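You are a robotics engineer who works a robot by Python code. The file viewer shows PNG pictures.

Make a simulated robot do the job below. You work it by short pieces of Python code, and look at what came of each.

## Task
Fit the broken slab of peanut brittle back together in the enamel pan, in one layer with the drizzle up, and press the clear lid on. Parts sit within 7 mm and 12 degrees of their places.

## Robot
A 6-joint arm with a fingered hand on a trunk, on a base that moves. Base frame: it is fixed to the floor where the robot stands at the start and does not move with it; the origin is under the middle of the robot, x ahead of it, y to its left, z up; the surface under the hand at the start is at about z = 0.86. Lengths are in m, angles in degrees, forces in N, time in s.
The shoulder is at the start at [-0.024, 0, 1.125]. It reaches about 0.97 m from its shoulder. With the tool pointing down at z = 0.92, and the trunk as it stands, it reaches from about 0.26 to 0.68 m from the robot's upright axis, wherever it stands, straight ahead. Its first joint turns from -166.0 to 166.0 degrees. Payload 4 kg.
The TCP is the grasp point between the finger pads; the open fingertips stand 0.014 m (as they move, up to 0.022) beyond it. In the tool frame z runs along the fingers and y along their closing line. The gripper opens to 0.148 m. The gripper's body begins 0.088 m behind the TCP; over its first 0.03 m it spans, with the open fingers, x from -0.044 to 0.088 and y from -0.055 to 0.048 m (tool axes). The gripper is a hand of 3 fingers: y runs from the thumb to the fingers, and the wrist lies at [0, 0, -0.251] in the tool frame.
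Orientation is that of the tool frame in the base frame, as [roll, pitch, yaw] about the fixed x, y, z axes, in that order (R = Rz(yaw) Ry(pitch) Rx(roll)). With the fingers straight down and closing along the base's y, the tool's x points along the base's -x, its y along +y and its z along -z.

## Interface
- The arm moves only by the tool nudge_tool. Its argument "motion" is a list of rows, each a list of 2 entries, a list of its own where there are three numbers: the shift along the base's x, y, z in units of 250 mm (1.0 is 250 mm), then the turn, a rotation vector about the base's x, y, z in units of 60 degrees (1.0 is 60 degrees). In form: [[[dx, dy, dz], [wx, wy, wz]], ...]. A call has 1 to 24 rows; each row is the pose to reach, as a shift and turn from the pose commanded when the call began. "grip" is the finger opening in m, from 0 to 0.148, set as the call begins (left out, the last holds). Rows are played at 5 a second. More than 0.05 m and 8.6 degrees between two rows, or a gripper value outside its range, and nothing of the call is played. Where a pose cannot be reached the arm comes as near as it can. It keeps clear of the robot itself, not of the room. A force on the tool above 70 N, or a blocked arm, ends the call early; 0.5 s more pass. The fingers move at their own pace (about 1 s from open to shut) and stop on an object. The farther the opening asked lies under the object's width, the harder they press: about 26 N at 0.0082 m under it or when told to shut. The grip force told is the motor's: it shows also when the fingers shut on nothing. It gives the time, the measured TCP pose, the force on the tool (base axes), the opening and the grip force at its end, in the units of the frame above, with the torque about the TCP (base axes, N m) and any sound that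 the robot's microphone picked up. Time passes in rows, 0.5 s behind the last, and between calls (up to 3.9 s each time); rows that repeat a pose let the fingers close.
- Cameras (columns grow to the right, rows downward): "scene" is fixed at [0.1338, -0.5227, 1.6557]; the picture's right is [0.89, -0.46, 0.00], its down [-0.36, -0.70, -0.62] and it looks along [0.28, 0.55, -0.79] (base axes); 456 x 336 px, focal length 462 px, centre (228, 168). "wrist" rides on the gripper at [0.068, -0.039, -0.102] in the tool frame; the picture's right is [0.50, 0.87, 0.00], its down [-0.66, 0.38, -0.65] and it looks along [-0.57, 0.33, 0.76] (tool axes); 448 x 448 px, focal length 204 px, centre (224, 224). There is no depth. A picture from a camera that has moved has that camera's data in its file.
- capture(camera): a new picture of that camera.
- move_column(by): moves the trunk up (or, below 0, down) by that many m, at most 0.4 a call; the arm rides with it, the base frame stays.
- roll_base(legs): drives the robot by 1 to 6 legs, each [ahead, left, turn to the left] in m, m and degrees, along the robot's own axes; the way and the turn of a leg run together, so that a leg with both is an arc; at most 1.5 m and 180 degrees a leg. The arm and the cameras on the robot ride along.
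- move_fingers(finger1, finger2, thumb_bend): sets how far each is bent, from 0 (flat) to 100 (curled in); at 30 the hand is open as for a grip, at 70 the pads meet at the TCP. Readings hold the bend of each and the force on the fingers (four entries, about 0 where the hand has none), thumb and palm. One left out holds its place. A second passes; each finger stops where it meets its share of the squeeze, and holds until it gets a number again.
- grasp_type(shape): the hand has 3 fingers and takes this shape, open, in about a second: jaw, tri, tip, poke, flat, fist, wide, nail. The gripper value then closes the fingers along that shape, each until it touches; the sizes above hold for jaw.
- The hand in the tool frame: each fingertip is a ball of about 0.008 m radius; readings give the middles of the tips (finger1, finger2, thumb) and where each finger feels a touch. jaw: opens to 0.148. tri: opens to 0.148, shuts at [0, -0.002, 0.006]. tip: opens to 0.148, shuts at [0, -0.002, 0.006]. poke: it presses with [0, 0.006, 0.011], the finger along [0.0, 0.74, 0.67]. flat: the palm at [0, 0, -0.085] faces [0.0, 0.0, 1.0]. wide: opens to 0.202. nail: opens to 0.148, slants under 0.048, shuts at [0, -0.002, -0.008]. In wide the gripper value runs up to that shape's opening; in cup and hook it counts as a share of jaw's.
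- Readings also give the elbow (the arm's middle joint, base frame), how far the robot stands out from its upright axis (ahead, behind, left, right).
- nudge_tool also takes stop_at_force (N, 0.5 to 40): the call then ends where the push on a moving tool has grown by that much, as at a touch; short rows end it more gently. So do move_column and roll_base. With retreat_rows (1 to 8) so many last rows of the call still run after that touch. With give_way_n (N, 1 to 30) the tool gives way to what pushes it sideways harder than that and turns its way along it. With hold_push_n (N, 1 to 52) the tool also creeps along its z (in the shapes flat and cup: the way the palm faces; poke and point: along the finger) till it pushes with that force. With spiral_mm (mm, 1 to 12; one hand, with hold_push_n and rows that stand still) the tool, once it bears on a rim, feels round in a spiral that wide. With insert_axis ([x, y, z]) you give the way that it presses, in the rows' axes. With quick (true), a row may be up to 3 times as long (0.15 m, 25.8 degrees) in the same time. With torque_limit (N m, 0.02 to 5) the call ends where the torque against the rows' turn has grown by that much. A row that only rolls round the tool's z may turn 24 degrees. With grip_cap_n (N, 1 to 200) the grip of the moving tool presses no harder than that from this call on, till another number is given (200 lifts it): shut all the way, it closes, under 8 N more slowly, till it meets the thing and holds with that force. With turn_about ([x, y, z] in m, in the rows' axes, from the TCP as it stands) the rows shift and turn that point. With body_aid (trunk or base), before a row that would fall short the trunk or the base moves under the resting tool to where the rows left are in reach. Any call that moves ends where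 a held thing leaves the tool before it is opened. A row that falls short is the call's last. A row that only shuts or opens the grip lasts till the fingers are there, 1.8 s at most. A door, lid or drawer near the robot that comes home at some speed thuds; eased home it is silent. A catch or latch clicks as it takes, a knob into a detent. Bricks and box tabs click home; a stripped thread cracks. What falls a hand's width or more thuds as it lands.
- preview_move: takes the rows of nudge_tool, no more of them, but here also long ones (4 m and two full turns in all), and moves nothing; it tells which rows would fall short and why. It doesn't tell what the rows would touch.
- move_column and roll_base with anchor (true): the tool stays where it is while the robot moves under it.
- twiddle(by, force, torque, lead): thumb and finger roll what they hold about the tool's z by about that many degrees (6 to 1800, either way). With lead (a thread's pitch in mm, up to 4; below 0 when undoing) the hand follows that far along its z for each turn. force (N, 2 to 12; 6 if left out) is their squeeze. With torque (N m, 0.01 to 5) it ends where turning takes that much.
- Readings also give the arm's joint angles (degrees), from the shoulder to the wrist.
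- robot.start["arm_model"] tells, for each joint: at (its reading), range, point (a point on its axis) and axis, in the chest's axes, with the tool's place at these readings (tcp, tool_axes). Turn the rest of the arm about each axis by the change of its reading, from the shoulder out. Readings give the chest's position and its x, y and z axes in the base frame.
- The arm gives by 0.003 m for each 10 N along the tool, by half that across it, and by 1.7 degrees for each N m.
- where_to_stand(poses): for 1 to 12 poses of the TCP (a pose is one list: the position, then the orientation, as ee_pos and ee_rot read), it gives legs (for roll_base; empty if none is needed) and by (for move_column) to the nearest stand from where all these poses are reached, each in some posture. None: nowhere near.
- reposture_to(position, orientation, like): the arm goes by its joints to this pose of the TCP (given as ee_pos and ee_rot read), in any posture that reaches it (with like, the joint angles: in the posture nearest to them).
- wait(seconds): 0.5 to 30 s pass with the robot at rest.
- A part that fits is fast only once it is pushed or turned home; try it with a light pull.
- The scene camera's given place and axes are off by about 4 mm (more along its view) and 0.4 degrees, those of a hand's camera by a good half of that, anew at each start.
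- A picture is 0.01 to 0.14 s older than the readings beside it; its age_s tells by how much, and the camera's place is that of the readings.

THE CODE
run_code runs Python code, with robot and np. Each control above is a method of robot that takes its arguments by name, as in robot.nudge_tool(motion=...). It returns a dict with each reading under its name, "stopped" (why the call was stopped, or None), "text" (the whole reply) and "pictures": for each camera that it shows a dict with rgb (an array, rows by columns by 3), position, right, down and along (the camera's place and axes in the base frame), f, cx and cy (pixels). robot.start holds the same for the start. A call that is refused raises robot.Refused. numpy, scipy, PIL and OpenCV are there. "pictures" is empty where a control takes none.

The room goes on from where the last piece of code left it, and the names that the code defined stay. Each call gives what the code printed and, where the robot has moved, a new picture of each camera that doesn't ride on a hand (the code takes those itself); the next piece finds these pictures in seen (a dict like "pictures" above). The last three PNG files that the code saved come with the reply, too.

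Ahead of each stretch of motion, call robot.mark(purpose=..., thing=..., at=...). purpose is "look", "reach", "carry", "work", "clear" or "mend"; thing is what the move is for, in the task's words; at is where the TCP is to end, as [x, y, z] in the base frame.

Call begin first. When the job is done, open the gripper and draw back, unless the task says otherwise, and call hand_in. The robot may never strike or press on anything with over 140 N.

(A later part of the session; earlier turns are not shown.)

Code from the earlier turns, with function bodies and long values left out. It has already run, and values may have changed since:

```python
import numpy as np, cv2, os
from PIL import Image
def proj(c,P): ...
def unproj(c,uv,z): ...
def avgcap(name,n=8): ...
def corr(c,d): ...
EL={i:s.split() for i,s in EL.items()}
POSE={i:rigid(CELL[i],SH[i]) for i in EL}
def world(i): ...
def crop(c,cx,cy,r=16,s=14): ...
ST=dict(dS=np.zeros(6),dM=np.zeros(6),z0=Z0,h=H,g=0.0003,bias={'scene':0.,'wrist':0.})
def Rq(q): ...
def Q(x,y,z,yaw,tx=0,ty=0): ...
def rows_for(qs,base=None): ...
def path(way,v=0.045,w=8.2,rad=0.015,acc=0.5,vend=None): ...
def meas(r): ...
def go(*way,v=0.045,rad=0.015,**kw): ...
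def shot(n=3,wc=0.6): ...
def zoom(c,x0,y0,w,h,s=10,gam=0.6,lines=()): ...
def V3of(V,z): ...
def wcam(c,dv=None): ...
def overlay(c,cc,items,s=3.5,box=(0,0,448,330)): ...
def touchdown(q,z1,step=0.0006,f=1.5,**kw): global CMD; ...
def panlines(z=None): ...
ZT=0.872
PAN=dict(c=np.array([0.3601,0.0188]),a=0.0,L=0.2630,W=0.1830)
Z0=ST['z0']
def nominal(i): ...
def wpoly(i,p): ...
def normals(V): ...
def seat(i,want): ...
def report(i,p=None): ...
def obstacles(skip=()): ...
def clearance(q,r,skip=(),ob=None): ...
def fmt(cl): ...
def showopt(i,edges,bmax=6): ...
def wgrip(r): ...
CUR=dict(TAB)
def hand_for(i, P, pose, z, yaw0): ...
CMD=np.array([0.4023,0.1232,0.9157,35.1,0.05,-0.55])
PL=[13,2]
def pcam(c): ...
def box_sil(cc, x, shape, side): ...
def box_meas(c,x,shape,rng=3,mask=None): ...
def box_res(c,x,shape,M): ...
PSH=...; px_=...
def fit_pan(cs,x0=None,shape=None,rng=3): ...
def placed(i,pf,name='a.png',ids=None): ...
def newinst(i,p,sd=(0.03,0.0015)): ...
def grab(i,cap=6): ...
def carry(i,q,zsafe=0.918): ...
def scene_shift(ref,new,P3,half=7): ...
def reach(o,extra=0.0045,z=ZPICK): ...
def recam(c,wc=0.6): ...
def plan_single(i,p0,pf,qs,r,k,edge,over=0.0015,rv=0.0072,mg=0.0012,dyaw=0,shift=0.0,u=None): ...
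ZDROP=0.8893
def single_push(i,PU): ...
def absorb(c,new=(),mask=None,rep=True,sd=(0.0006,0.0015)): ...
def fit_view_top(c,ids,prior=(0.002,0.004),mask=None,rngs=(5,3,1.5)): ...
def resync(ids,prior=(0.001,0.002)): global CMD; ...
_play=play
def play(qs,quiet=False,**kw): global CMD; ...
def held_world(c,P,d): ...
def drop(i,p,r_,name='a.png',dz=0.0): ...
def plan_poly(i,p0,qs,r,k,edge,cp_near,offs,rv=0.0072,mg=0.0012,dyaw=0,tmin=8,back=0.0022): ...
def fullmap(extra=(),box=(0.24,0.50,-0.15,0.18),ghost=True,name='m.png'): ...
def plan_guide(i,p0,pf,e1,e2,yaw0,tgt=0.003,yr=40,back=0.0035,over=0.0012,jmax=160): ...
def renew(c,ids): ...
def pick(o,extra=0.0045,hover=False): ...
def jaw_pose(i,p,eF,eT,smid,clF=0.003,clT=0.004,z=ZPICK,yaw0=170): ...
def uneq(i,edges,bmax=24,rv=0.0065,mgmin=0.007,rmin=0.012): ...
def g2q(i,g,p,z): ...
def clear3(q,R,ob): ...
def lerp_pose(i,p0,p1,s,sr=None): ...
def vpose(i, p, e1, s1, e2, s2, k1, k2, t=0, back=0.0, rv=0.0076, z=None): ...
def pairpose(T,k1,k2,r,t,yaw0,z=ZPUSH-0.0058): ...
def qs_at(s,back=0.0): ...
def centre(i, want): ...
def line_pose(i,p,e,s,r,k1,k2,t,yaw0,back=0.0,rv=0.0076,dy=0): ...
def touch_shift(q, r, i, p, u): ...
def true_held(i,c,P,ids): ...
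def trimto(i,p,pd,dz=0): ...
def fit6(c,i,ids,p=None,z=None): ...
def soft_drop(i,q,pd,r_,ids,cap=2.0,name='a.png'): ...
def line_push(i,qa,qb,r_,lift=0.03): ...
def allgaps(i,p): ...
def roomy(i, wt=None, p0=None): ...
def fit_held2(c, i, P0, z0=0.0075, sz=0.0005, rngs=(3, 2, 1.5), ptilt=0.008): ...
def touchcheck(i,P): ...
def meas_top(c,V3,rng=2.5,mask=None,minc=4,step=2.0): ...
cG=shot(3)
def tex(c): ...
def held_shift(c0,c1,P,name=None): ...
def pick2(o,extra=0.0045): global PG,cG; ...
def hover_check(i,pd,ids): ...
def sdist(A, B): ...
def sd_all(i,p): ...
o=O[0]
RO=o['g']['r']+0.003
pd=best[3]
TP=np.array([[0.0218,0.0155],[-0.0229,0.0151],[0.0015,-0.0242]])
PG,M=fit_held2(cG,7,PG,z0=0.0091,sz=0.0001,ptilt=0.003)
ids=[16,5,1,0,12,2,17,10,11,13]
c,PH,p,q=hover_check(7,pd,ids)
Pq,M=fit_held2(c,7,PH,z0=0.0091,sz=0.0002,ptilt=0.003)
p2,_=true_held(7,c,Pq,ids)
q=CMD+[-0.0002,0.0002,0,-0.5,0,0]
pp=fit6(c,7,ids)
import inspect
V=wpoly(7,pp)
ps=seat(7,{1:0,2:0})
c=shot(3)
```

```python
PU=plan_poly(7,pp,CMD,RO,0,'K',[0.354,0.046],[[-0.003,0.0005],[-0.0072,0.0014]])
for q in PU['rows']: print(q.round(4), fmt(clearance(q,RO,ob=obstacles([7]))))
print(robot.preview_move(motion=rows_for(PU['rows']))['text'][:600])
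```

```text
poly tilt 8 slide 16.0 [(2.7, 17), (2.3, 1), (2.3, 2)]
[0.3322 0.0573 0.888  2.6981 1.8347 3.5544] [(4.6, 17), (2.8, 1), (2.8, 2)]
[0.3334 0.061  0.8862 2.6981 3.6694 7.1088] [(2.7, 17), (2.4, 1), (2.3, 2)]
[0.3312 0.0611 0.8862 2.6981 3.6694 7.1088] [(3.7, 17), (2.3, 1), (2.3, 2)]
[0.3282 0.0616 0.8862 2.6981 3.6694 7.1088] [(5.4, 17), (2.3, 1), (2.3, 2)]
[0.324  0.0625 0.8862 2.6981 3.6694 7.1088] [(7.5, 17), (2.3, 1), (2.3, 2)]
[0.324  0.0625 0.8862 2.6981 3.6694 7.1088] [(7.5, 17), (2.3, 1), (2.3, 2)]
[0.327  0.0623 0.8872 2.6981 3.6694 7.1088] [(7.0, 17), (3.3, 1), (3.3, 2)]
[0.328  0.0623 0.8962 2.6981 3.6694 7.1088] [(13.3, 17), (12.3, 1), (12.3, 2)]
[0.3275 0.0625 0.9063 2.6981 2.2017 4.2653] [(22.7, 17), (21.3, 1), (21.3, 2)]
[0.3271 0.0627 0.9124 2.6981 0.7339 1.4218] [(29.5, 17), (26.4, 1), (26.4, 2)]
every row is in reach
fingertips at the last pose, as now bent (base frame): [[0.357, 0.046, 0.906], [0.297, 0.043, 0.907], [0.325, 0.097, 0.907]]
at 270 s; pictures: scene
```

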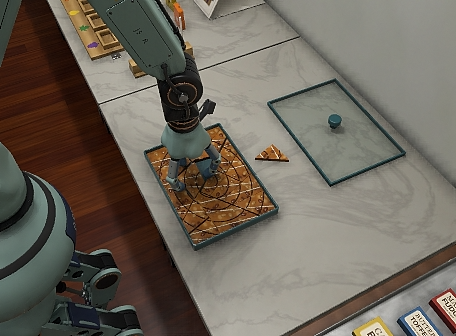

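```python
r=single_push(7,PU)
c=placed(7,seat(7,{1:0,2:0})); absorb(c,new=[7])
```

```text
t 272.2 stop None cmd [0.3271, 0.0627, 0.9124, 2.6981, 0.7339, 1.4218] err [0.2, -1.0, 0.3, 0.3, -0.4, -0.0] F [1.2, 0.0, -0.4] w 0.0535 gf 0.0 bend [55.0, 56.0, 55.0] ff [0.1, 0.1, 0.0, 0.0, 0.0, 0.0] j7 76.6
  see 0 [-0.34 -0.03 -0.35] [0.15 0.08 0.07] 147 0.27 *
  see 1 [-1.19  0.59 -0.01] [0.47 0.22 0.27] 56 0.6 *
  see 2 [-0.72  0.77 -0.44] [0.18 0.11 0.12] 108 0.42 *
  see 3 [-0.78 -0.   -0.3 ] [0.14 0.05 0.06] 152 0.29 *
  see 6 [-1.43  0.35 -0.26] [0.77 0.26 0.26] 40 0.31 
  see 7 [-0.33 -0.01  0.08] [0.24 0.15 0.13] 74 0.38 *
  see 8 [ 3.52  1.33 -0.16] [0.29 1.18 0.42] 69 0.32 
  see 9 [-0.53  0.05 -0.03] [0.73 0.31 0.45] 47 0.32 
  see 10 [-0.51  0.42  0.23] [0.18 0.07 0.05] 148 0.35 *
  see 11 [-0.49 -0.05 -0.19] [0.17 0.06 0.05] 159 0.49 *
  see 12 [-0.44  0.12 -0.13] [0.51 0.13 0.19] 46 0.28 *
  see 13 [-0.54  0.54 -0.08] [0.16 0.08 0.07] 100 0.22 *
  see 16 [-0.85  0.26 -0.01] [0.53 0.35 0.43] 38 0.58 *
  see 17 [-0.61  0.19  0.23] [0.56 0.17 0.25] 43 0.34 *
slab 261.7 181.1 g 0.40+-0.05 z0 0.8603 h 6.70 zf 0.8648 bt [-0.39  0.18] dM [-0.5  1.  -3.1 -4.2  2.  -4.1] med 0.43 maxshape 0.22
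  view [ 0.4 -0.1 -0.3 -0.7 -0.3  2.2]
 piece 0 off nominal [ 0.66 -2.41  0.33] gaps {'TOP': [0.2, 0.5], 3: [0.4, 0.7], 10: [3.4, 3.4], 15: [3.2, 3.4], 17: [1.1, 1.0]}
 piece 1 off nominal [-0.85  1.12  0.07] gaps {'BOT': [-0.1, 0.1], 2: [0.2, 0.1], 7: [0.4, 0.2], 16: [0.5, 0.9]}
 piece 2 off nominal [-0.77  0.6   0.23] gaps {'BOT': [0.0, 0.2], 1: [0.1, 0.2], 7: [0.5, 0.5], 10: [2.6, 2.6], 11: [1.5, 1.5], 13: [0.4, 0.8]}
 piece 3 off nominal [ 1.   -1.9   0.08] gaps {'TOP': [-0.2, -0.1], 0: [0.7, 0.4], 8: [0.3, 0.1], 12: [1.6, 1.4]}
 piece 6 off nominal [ 0.5  -1.12  0.23] gaps {'RIGHT': [-0.6, -0.5], 'TOP': [0.2, 0.4], 5: [2.4, 2.5], 8: [0.5, 0.2], 9: [2.1, 2.4]}
 piece 7 off nominal [-1.34  0.67  0.23] gaps {1: [0.2, 0.4], 2: [0.5, 0.5], 5: [2.2, 2.3], 16: [0.7, 0.8], 17: [6.2, 6.0]}
 piece 8 off nominal [ 0.8  -1.62  0.47] gaps {'TOP': [-0.1, 0.3], 3: [0.1, 0.3], 5: [2.2, 2.5], 6: [0.2, 0.5], 12: [-0.6, -0.5]}
 piece 9 off nominal [-1.7  -0.56 -0.08] gaps {'RIGHT': [0.0, -0.1], 5: [-0.2, 0.1], 6: [2.4, 2.1], 14: [0.1, 0.0], 16: [-0.1, -0.0]}
 piece 10 off nominal [1.01 1.41 0.35] gaps {0: [3.4, 3.4], 2: [2.6, 2.6], 11: [0.1, 0.2], 15: [0.4, 0.6]}
 piece 11 off nominal [-0.25  0.35  0.31] gaps {'LEFT': [0.1, 0.3], 2: [1.5, 1.5], 10: [0.2, 0.1], 13: [1.3, 1.5], 18: [1.1, 1.4]}
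 piece 12 off nominal [ 0.94 -3.17  0.39] gaps {3: [1.4, 1.6], 5: [1.3, 1.7], 8: [-0.5, -0.6], 17: [0.1, -0.1]}
 piece 13 off nominal [-0.89  0.4  -0.03] gaps {'LEFT': [0.2, 0.1], 'BOT': [-0.0, -0.1], 2: [0.8, 0.4], 11: [1.5, 1.3]}
 piece 16 off nominal [-0.9   1.18 -0.29] gaps {'BOT': [-0.1, -0.2], 1: [0.9, 0.5], 5: [0.1, 0.1], 7: [0.8, 0.7], 9: [-0.0, -0.1], 14: [2.6, 2.4]}
 piece 17 off nominal [ 1.33 -3.87  0.53] gaps {0: [1.0, 1.1], 5: [1.2, 1.5], 7: [6.1, 6.2], 12: [-0.1, 0.1]}
 piece 18 off nominal [ 0.22  0.5  -0.06] gaps {'TOP': [0.6, 0.6], 'LEFT': [0.1, 0.0], 11: [1.4, 1.1], 15: [0.4, 0.4]}
at 272 s; pictures: scene, a.png
```

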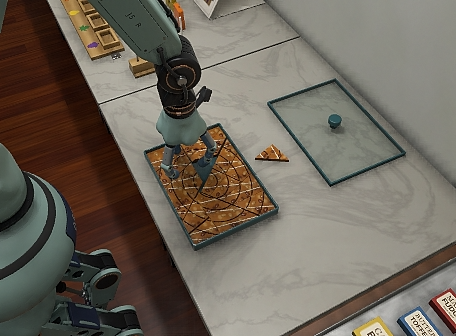

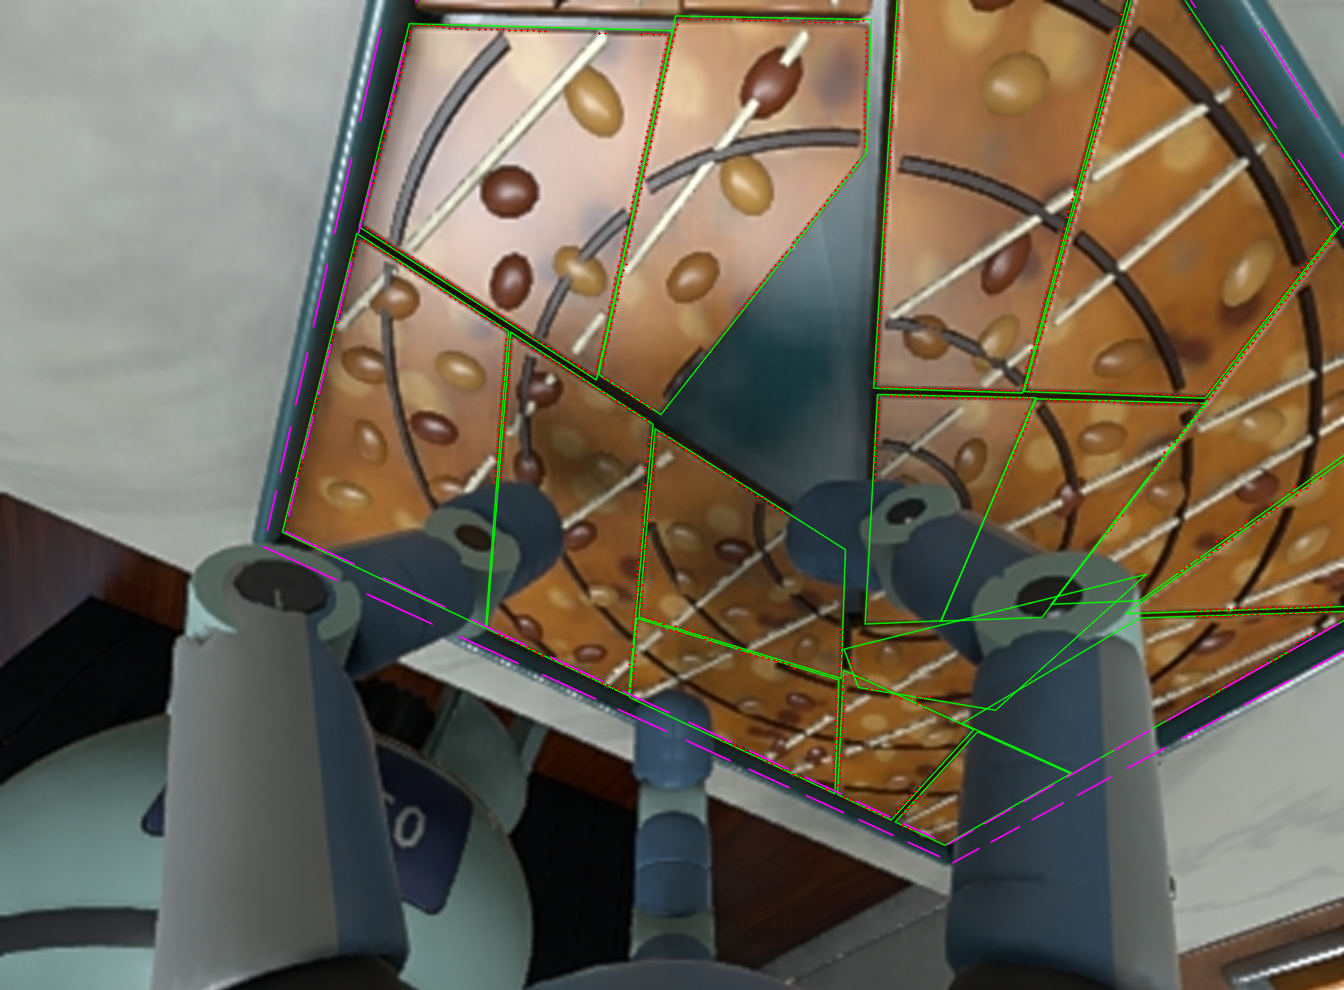

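```python
O=showopt(4,'D K R',1)
pd=roomy(4)
```

```text
0 ['R', 'D', 'K'] b12 r23.6 mg24 com7 yaw 28->102 pick [(86.5, 'TOP'), (34.0, 'TOP'), (39.9, 'TOP')] place [(2.5, 10), (2.5, 0), (2.5, 7)]
1 ['K', 'R', 'D'] b12 r23.6 mg24 com7 yaw 148->222 pick [(36.6, 'TOP'), (86.5, 'TOP'), (37.4, 'TOP')] place [(2.5, 7), (2.5, 10), (2.5, 0)]
 piece 4 off nominal [ 0.46 -0.44  0.33] gaps {0: [2.6, 2.6], 7: [2.6, 2.7], 10: [2.6, 2.6], 17: [3.8, 3.6]}
at 272 s; pictures: none, as the robot has not moved
```

```python
o=O[0]; pick2(o); RO=o['g']['r']+0.003
```

```text
t 274.2 stop None cmd [0.5222, 0.0262, 0.8756, 27.9435, 0.0, 0.0] err [0.4, 0.2, 0.2, 0.1, -0.3, 0.1] F [-0.1, 0.0, 0.6] w 0.0392 gf 0.0 bend [59.0, 59.0, 60.0] ff [0.1, 0.0, 0.0, 0.0, 0.0, 0.1] j7 52.5
  see 4 [0.31 0.39 0.44] [0.26 0.12 0.11] 79 0.66 *
slab 261.7 181.2 g 0.40+-0.05 z0 0.8603 h 6.69 zf 0.8647 bt [-0.39  0.18] dM [-0.5  1.  -3.1 -4.2  2.  -4.1] med 0.43 maxshape 0.07
  view [-0.1 -0.1  0.4 -0.2  0.  -0.6]
t 275.2 stop None cmd [0.5222, 0.0262, 0.8756, 27.9435, 0.0, 0.0] err [0.4, 0.1, 0.4, 0.1, -0.4, 0.0] F [-0.1, -0.1, 0.9] w 0.0309 gf 5.9 bend [62.0, 61.0, 62.0] ff [4.8, 4.9, 0.0, 0.1, 4.7, 0.0] j7 52.4
    touch: [[0.0137, 0.0099, 0.0061], [-0.0165, 0.0093, 0.005], [-0.0007, -0.0162, 0.006]]
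[[0.0204, 0.0111, 0.0061], [-0.0208, 0.0123, 0.0054], [-0.0001, -0.0235, 0.0065]]
  held2 [0.15 0.61 0.02] [ 0.  -0.  -0.4] bias -0.31 52 med 0.47
  tip distances [5.8, 5.6, 6.7]
at 275 s; pictures: scene, a.png, b.png
```

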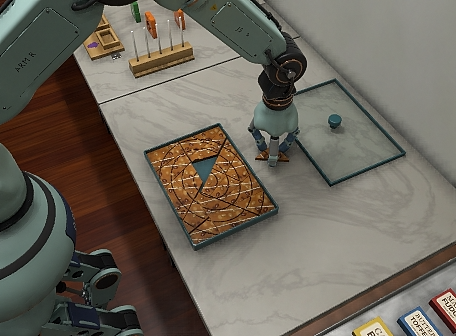

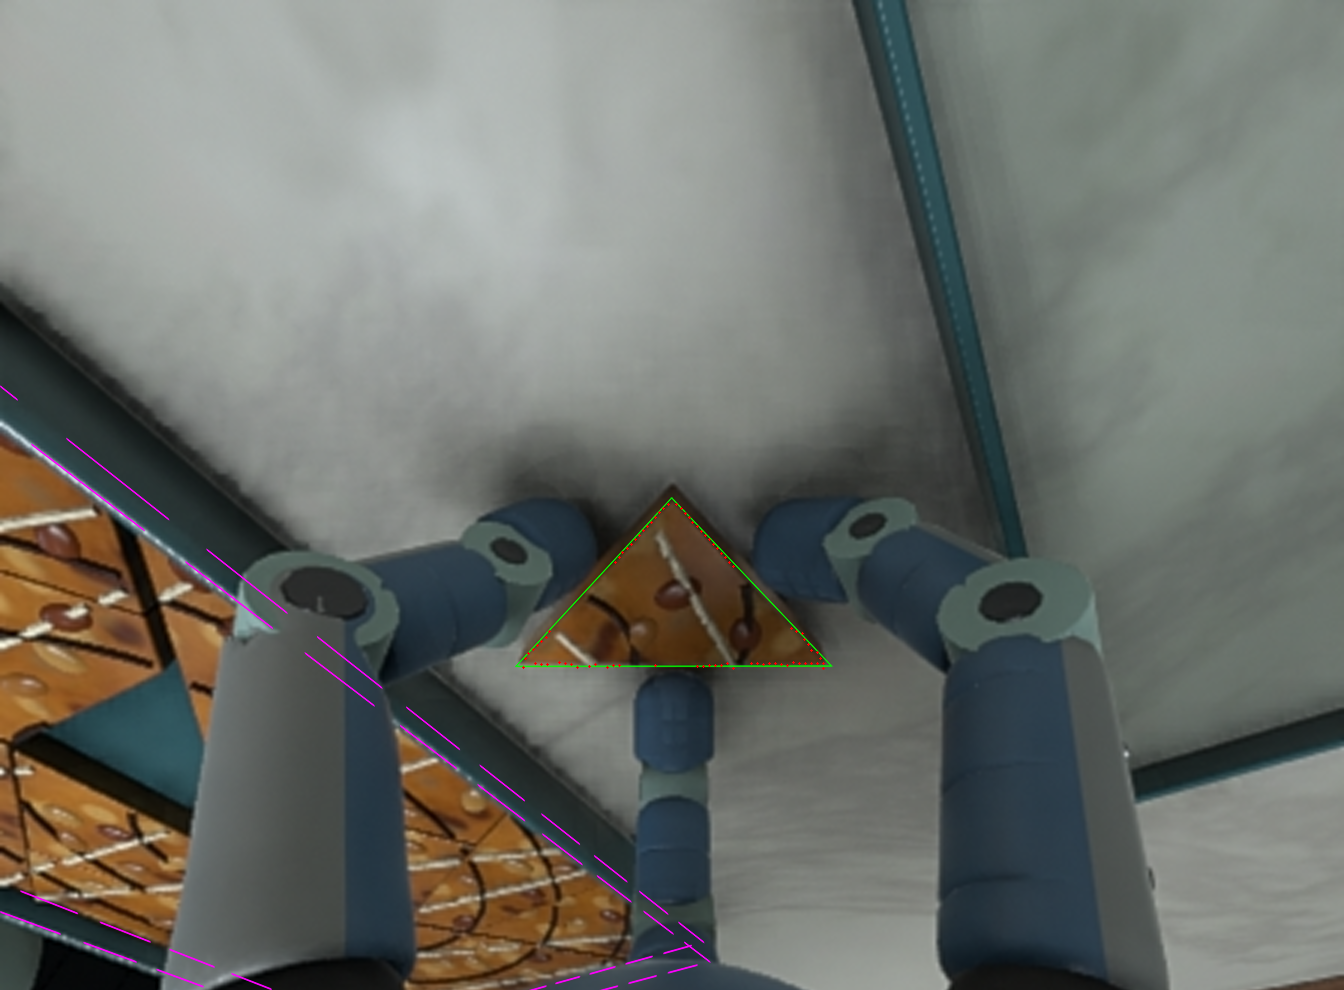

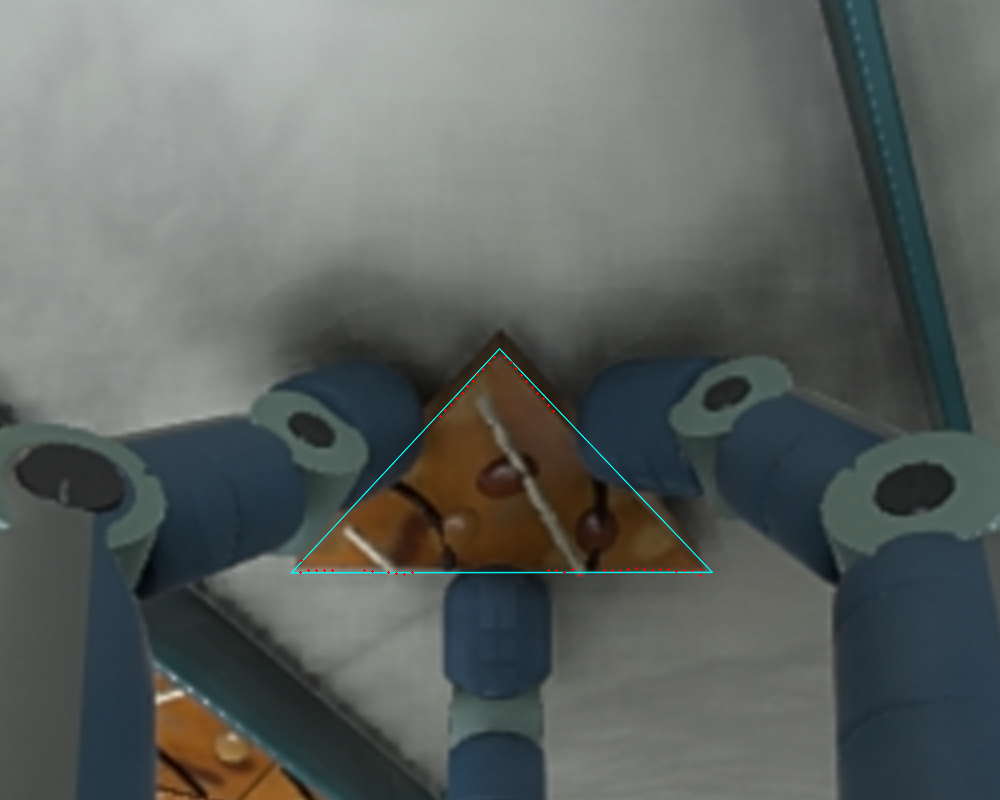

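```python
cLid1=shot(6)
ids=[0,7,10,17,2,11,15,3,12,1,13]
q=hand_for(4,PG,pd,ZDROP,o['qs'][3]); print(q.round(4)); r=carry(4,q); c,PH,p,q=hover_check(4,pd,ids); print(q.round(4),CMD.round(4))
```

```text
[  0.3674   0.0607   0.8893 101.7952   0.       0.    ]
t 278.4 stop None cmd [0.3674, 0.0607, 0.8893, 101.7952, 0.0, 0.0] err [0.8, -1.1, -0.9, 0.1, -0.1, -0.1] F [-0.4, -0.5, -0.7] w 0.0309 gf 5.0 bend [62.0, 61.0, 62.0] ff [4.7, 5.0, 0.0, 0.1, 4.7, 0.1] j7 -21.0
    touch: [[0.0144, 0.0098, 0.0056], [-0.0165, 0.0093, 0.0059], [-0.0009, -0.0169, 0.0057]]
  moved in hand [0.02 0.01] 0.01 n 1833 corr 0.90
  tip distances [5.4, 5.6, 6.7]
  view [ 0.69 -0.18 -0.32 -2.29  2.96  0.63] [0.21 0.17 0.08 1.29 1.5  0.44] 0.44 top z [0.8806 0.8804 0.8805]
 piece 4 off nominal [ 1.04 -0.88  0.39] gaps {0: [1.9, 1.9], 7: [3.2, 3.3], 10: [3.0, 3.0], 17: [3.0, 2.9]}
  trim [-0.55  0.44  0.   -0.06  0.    0.  ]
[  0.3668   0.0612   0.8893 101.7396   0.       0.    ] [  0.3674   0.0607   0.8893 101.7952   0.       0.    ]
at 278 s; pictures: scene, a.png
```

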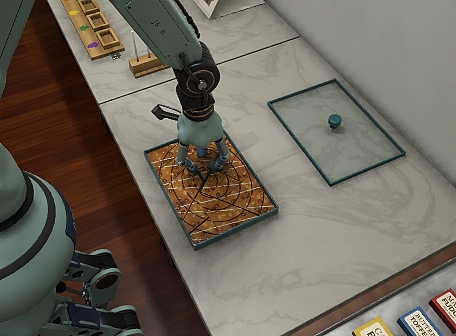

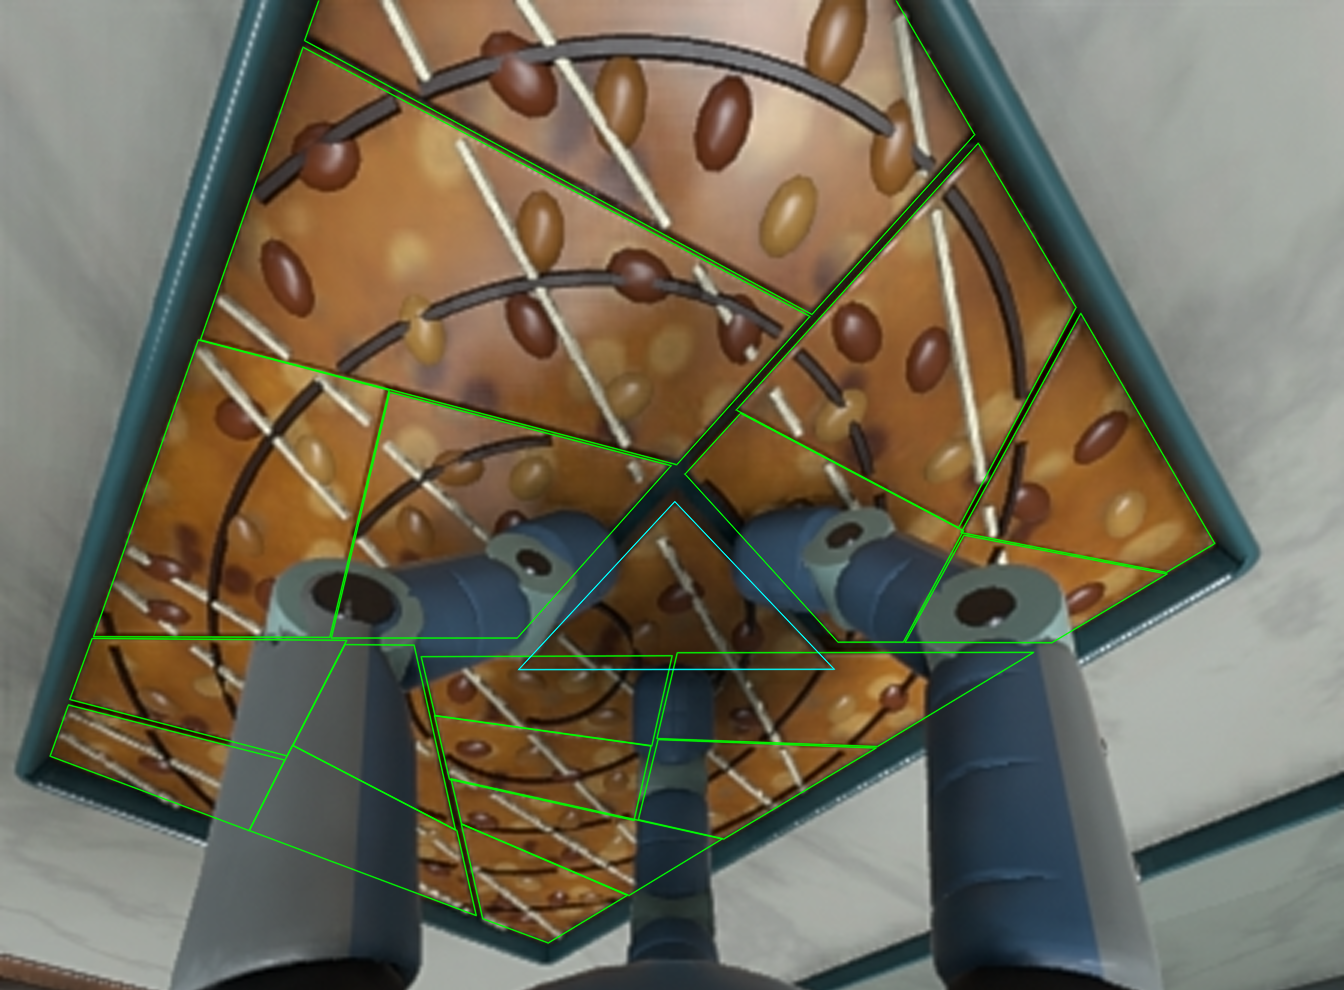

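```python
c=soft_drop(4,q,pd,RO,ids); pp=fit6(c,4,ids)
```

```text
t 279.1 stop None cmd [0.3668, 0.0612, 0.8893, 101.7396, 0.0, 0.0] err [-0.1, -0.5, 0.2, 0.2, -0.1, -0.1] F [-0.3, -1.2, 0.5] w 0.0321 gf 3.0 bend [62.0, 61.0, 61.0] ff [2.7, 2.9, 0.0, 0.0, 2.6, 0.0] j7 -20.9
    touch: [[0.0135, 0.0101, 0.0062], [-0.016, 0.0089, 0.0076], [-0.0007, -0.017, 0.006]]
t 280.2 stop None cmd [0.3668, 0.0612, 0.8893, 101.7396, 0.0, 0.0] err [-0.1, -0.6, 0.2, 0.2, -0.1, -0.1] F [-0.4, 0.0, 0.2] w 0.0368 gf 0.0 bend [60.0, 60.0, 60.0] ff [0.0, 0.0, 0.0, 0.0, 0.1, 0.0] j7 -20.9
  landed [ 0.12 -0.16  0.6 ] [0.32 0.15 0.15] 70 0.44
 piece 4 off nominal [ 0.61 -0.6   0.94] gaps {0: [2.4, 2.8], 7: [2.5, 3.2], 10: [2.4, 3.0], 17: [3.1, 3.4]}
  view [ 0.6 -0.2 -0.3 -1.9  4.5  0.9] 6dof [ 0.1 -0.3 -0.6] [-1.6 -0.3 -0.6] sd [0.8 0.8 1.8 1.3 1.2 0.6] z [0.8718 0.8707 0.8701] 72
  flat [-0.01 -0.02 -0.01] 70 0.42
 piece 4 off nominal [ 0.6  -0.62  0.93] gaps {0: [2.4, 2.8], 7: [2.5, 3.2], 10: [2.4, 3.0], 17: [3.1, 3.4]}
at 280 s; pictures: scene, a.png
```

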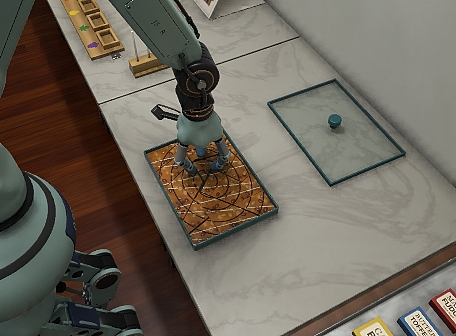

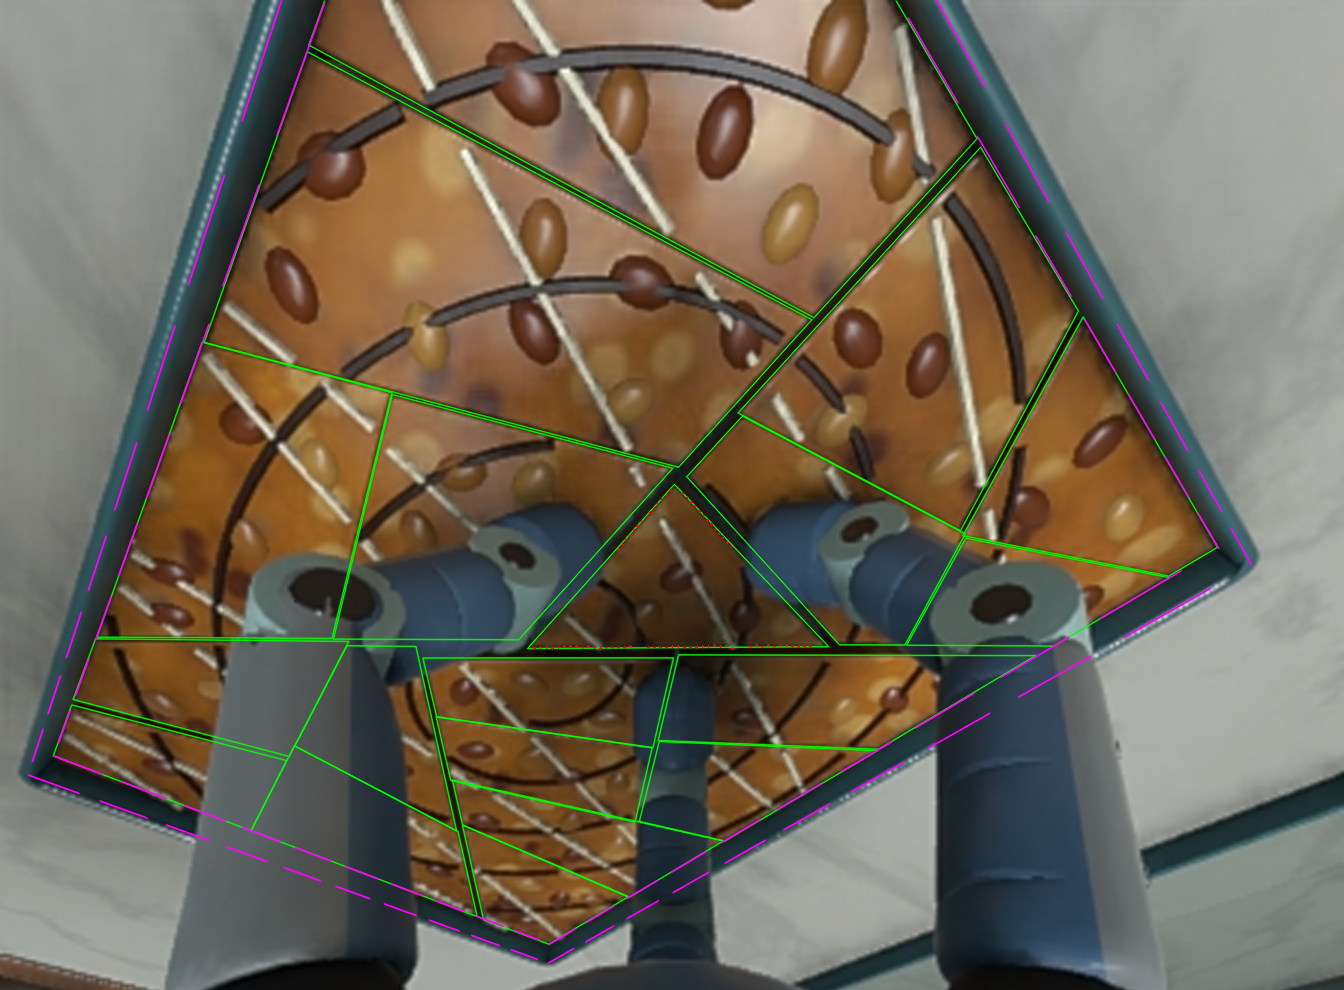

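```python
CUR[4]=newinst(4,POSE[4])
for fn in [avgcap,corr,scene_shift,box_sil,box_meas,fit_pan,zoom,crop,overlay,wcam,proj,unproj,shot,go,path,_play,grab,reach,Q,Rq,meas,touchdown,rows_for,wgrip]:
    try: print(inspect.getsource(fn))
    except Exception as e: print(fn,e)
print(ST.keys(), ST['dS'], PAN)
```

```text
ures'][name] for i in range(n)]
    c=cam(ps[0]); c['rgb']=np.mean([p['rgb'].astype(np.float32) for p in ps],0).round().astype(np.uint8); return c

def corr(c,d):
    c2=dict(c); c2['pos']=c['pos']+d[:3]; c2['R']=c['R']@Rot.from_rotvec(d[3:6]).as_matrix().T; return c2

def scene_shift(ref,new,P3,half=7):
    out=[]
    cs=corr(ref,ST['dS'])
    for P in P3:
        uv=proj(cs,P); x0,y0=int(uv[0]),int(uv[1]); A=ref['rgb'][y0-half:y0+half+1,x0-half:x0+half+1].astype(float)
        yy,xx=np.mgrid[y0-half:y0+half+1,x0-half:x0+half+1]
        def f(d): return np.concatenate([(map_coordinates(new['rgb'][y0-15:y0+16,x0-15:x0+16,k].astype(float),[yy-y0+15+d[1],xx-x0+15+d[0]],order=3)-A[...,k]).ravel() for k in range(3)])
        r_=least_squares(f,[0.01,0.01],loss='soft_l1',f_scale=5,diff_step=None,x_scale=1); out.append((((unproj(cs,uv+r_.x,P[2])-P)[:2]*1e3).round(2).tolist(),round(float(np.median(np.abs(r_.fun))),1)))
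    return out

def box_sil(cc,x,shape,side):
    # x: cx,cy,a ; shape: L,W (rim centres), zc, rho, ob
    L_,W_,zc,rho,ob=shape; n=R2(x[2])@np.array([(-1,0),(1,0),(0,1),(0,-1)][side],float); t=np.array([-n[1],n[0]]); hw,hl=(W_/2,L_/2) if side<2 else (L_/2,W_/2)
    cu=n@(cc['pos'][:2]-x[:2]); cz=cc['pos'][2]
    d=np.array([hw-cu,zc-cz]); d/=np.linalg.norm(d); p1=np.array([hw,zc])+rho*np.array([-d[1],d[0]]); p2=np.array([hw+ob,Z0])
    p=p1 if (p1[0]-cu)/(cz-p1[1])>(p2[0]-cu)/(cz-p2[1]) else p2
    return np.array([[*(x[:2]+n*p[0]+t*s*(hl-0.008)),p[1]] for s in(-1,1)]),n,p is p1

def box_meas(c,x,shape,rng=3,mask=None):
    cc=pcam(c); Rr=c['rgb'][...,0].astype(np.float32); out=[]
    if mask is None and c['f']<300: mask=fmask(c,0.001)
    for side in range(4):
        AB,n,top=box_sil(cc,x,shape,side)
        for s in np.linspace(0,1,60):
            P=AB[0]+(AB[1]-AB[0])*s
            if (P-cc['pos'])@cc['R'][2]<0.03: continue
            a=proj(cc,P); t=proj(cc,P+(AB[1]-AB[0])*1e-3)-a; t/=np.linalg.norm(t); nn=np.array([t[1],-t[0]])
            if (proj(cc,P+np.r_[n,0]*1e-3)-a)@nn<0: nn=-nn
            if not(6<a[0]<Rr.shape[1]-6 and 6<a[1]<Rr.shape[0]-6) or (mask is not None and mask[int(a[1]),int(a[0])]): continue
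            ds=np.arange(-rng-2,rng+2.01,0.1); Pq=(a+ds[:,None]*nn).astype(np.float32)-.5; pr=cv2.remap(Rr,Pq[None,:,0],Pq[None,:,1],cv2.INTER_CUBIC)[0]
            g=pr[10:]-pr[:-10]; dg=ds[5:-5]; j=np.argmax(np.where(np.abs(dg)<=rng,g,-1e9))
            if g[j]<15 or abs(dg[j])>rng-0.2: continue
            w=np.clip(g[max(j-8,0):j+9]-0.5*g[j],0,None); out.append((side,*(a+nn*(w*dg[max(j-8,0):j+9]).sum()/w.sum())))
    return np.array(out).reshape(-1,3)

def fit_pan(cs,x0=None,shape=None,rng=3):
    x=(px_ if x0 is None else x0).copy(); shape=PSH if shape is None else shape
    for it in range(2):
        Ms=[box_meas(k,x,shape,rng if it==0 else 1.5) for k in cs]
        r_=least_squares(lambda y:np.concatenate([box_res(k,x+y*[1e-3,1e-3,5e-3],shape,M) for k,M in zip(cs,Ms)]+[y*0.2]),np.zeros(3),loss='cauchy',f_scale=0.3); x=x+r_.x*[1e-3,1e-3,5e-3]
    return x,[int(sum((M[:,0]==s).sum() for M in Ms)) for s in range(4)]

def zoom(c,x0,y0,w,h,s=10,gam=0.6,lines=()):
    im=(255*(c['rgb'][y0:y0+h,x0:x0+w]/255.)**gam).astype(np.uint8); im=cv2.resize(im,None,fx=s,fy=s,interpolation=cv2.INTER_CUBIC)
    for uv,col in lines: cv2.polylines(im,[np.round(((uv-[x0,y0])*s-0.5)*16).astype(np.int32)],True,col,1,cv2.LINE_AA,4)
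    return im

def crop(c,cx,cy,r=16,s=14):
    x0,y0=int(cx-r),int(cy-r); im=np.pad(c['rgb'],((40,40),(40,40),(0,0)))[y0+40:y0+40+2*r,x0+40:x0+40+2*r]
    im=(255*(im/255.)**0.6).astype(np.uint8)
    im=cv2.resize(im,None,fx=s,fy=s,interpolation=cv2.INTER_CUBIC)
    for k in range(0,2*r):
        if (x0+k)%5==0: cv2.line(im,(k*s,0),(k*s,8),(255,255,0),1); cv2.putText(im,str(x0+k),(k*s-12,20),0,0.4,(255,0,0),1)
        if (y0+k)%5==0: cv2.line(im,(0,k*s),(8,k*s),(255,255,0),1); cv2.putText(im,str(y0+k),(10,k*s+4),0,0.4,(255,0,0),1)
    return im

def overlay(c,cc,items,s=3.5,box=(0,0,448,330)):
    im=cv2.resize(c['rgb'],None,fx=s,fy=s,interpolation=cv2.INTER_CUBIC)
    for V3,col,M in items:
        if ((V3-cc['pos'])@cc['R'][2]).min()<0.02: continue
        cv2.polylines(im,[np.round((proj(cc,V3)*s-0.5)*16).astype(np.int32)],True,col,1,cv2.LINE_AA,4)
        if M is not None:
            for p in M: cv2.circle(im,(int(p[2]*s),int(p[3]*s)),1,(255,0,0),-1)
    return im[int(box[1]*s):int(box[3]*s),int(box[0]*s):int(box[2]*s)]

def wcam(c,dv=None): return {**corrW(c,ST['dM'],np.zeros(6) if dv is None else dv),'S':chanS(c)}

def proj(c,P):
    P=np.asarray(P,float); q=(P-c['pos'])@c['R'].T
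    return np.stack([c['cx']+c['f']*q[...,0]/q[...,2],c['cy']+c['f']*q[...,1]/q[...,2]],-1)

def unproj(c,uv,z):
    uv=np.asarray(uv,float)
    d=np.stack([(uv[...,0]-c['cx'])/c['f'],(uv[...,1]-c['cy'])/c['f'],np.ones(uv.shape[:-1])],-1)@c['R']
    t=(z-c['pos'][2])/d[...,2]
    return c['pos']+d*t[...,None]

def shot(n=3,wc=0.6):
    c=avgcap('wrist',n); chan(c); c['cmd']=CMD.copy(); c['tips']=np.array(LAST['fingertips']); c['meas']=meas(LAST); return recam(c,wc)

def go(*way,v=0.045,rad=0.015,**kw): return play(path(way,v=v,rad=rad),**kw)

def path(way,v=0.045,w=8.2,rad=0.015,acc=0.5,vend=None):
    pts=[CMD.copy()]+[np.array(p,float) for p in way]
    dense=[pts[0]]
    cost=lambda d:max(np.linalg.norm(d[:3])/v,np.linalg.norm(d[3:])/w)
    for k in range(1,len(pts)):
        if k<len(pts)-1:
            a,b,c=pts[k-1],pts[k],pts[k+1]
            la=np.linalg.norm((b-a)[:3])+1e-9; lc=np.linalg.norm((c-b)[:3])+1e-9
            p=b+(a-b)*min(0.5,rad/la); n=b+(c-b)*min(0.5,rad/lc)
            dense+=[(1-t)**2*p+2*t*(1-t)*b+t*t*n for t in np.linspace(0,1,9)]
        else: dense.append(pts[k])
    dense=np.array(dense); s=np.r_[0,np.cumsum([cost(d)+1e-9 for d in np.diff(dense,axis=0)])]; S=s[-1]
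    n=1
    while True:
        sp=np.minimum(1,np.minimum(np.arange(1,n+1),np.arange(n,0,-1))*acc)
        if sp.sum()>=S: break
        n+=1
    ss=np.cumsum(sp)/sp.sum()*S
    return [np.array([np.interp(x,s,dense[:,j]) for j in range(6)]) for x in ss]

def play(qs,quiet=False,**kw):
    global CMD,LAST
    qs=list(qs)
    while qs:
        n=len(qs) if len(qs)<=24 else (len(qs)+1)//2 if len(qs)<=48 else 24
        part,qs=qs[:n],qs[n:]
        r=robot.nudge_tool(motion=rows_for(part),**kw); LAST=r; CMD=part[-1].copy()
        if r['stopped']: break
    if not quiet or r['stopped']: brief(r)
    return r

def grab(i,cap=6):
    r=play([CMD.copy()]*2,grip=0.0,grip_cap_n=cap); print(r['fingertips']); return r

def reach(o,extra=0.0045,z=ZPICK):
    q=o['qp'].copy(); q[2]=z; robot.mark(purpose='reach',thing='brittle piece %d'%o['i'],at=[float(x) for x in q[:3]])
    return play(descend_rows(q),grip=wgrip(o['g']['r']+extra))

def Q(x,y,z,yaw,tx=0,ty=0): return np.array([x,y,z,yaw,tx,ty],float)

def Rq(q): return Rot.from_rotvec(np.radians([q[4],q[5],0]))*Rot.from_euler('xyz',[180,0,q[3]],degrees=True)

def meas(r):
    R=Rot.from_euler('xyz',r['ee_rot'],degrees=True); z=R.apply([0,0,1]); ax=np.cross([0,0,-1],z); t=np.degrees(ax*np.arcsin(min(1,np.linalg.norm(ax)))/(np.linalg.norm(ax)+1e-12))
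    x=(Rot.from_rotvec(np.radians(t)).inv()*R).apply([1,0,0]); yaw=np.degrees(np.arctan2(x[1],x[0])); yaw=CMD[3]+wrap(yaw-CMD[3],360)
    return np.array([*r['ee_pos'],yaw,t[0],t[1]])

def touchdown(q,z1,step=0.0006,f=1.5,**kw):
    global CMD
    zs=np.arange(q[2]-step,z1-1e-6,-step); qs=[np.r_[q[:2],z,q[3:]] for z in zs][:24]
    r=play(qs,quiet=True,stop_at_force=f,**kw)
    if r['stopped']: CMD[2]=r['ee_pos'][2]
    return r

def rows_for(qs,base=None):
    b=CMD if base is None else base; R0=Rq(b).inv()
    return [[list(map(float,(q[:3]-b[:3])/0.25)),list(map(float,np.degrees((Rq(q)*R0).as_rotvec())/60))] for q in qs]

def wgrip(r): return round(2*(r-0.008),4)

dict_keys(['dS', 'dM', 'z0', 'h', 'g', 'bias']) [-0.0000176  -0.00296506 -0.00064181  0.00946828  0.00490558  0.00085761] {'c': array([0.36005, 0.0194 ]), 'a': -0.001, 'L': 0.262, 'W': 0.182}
at 280 s; pictures: none, as the robot has not moved
```

```python
cS=avgcap('scene',24)
Image.fromarray(zoom(cS,258,70,156,124,8,0.8)).save('a.png')
Image.fromarray(np.vstack([np.hstack([crop(cS,335,122),crop(cS,331,180),crop(cS,400,155)]),np.hstack([crop(cS,272,103),crop(cS,335,84),crop(cS,196,244)])])).save('b.png')
Image.fromarray(cv2.resize((255*(cLid1['rgb']/255.)**0.7).astype(np.uint8),None,fx=3,fy=3,interpolation=cv2.INTER_CUBIC)).save('c.png')
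print(px_,PSH,Z0)
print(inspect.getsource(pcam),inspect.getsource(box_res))
```

```text
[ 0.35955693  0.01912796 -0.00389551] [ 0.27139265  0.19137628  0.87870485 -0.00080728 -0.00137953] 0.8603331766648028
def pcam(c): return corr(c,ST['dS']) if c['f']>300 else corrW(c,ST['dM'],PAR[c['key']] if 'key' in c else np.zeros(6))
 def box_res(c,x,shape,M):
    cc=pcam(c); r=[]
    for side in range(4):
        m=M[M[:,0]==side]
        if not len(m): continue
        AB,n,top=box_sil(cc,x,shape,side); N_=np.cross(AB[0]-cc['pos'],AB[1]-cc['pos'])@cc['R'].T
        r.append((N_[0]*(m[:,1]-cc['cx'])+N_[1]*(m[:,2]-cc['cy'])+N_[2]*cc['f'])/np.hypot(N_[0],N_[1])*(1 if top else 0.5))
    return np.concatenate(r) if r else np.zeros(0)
at 280 s; pictures: a.png, b.png, c.png
```

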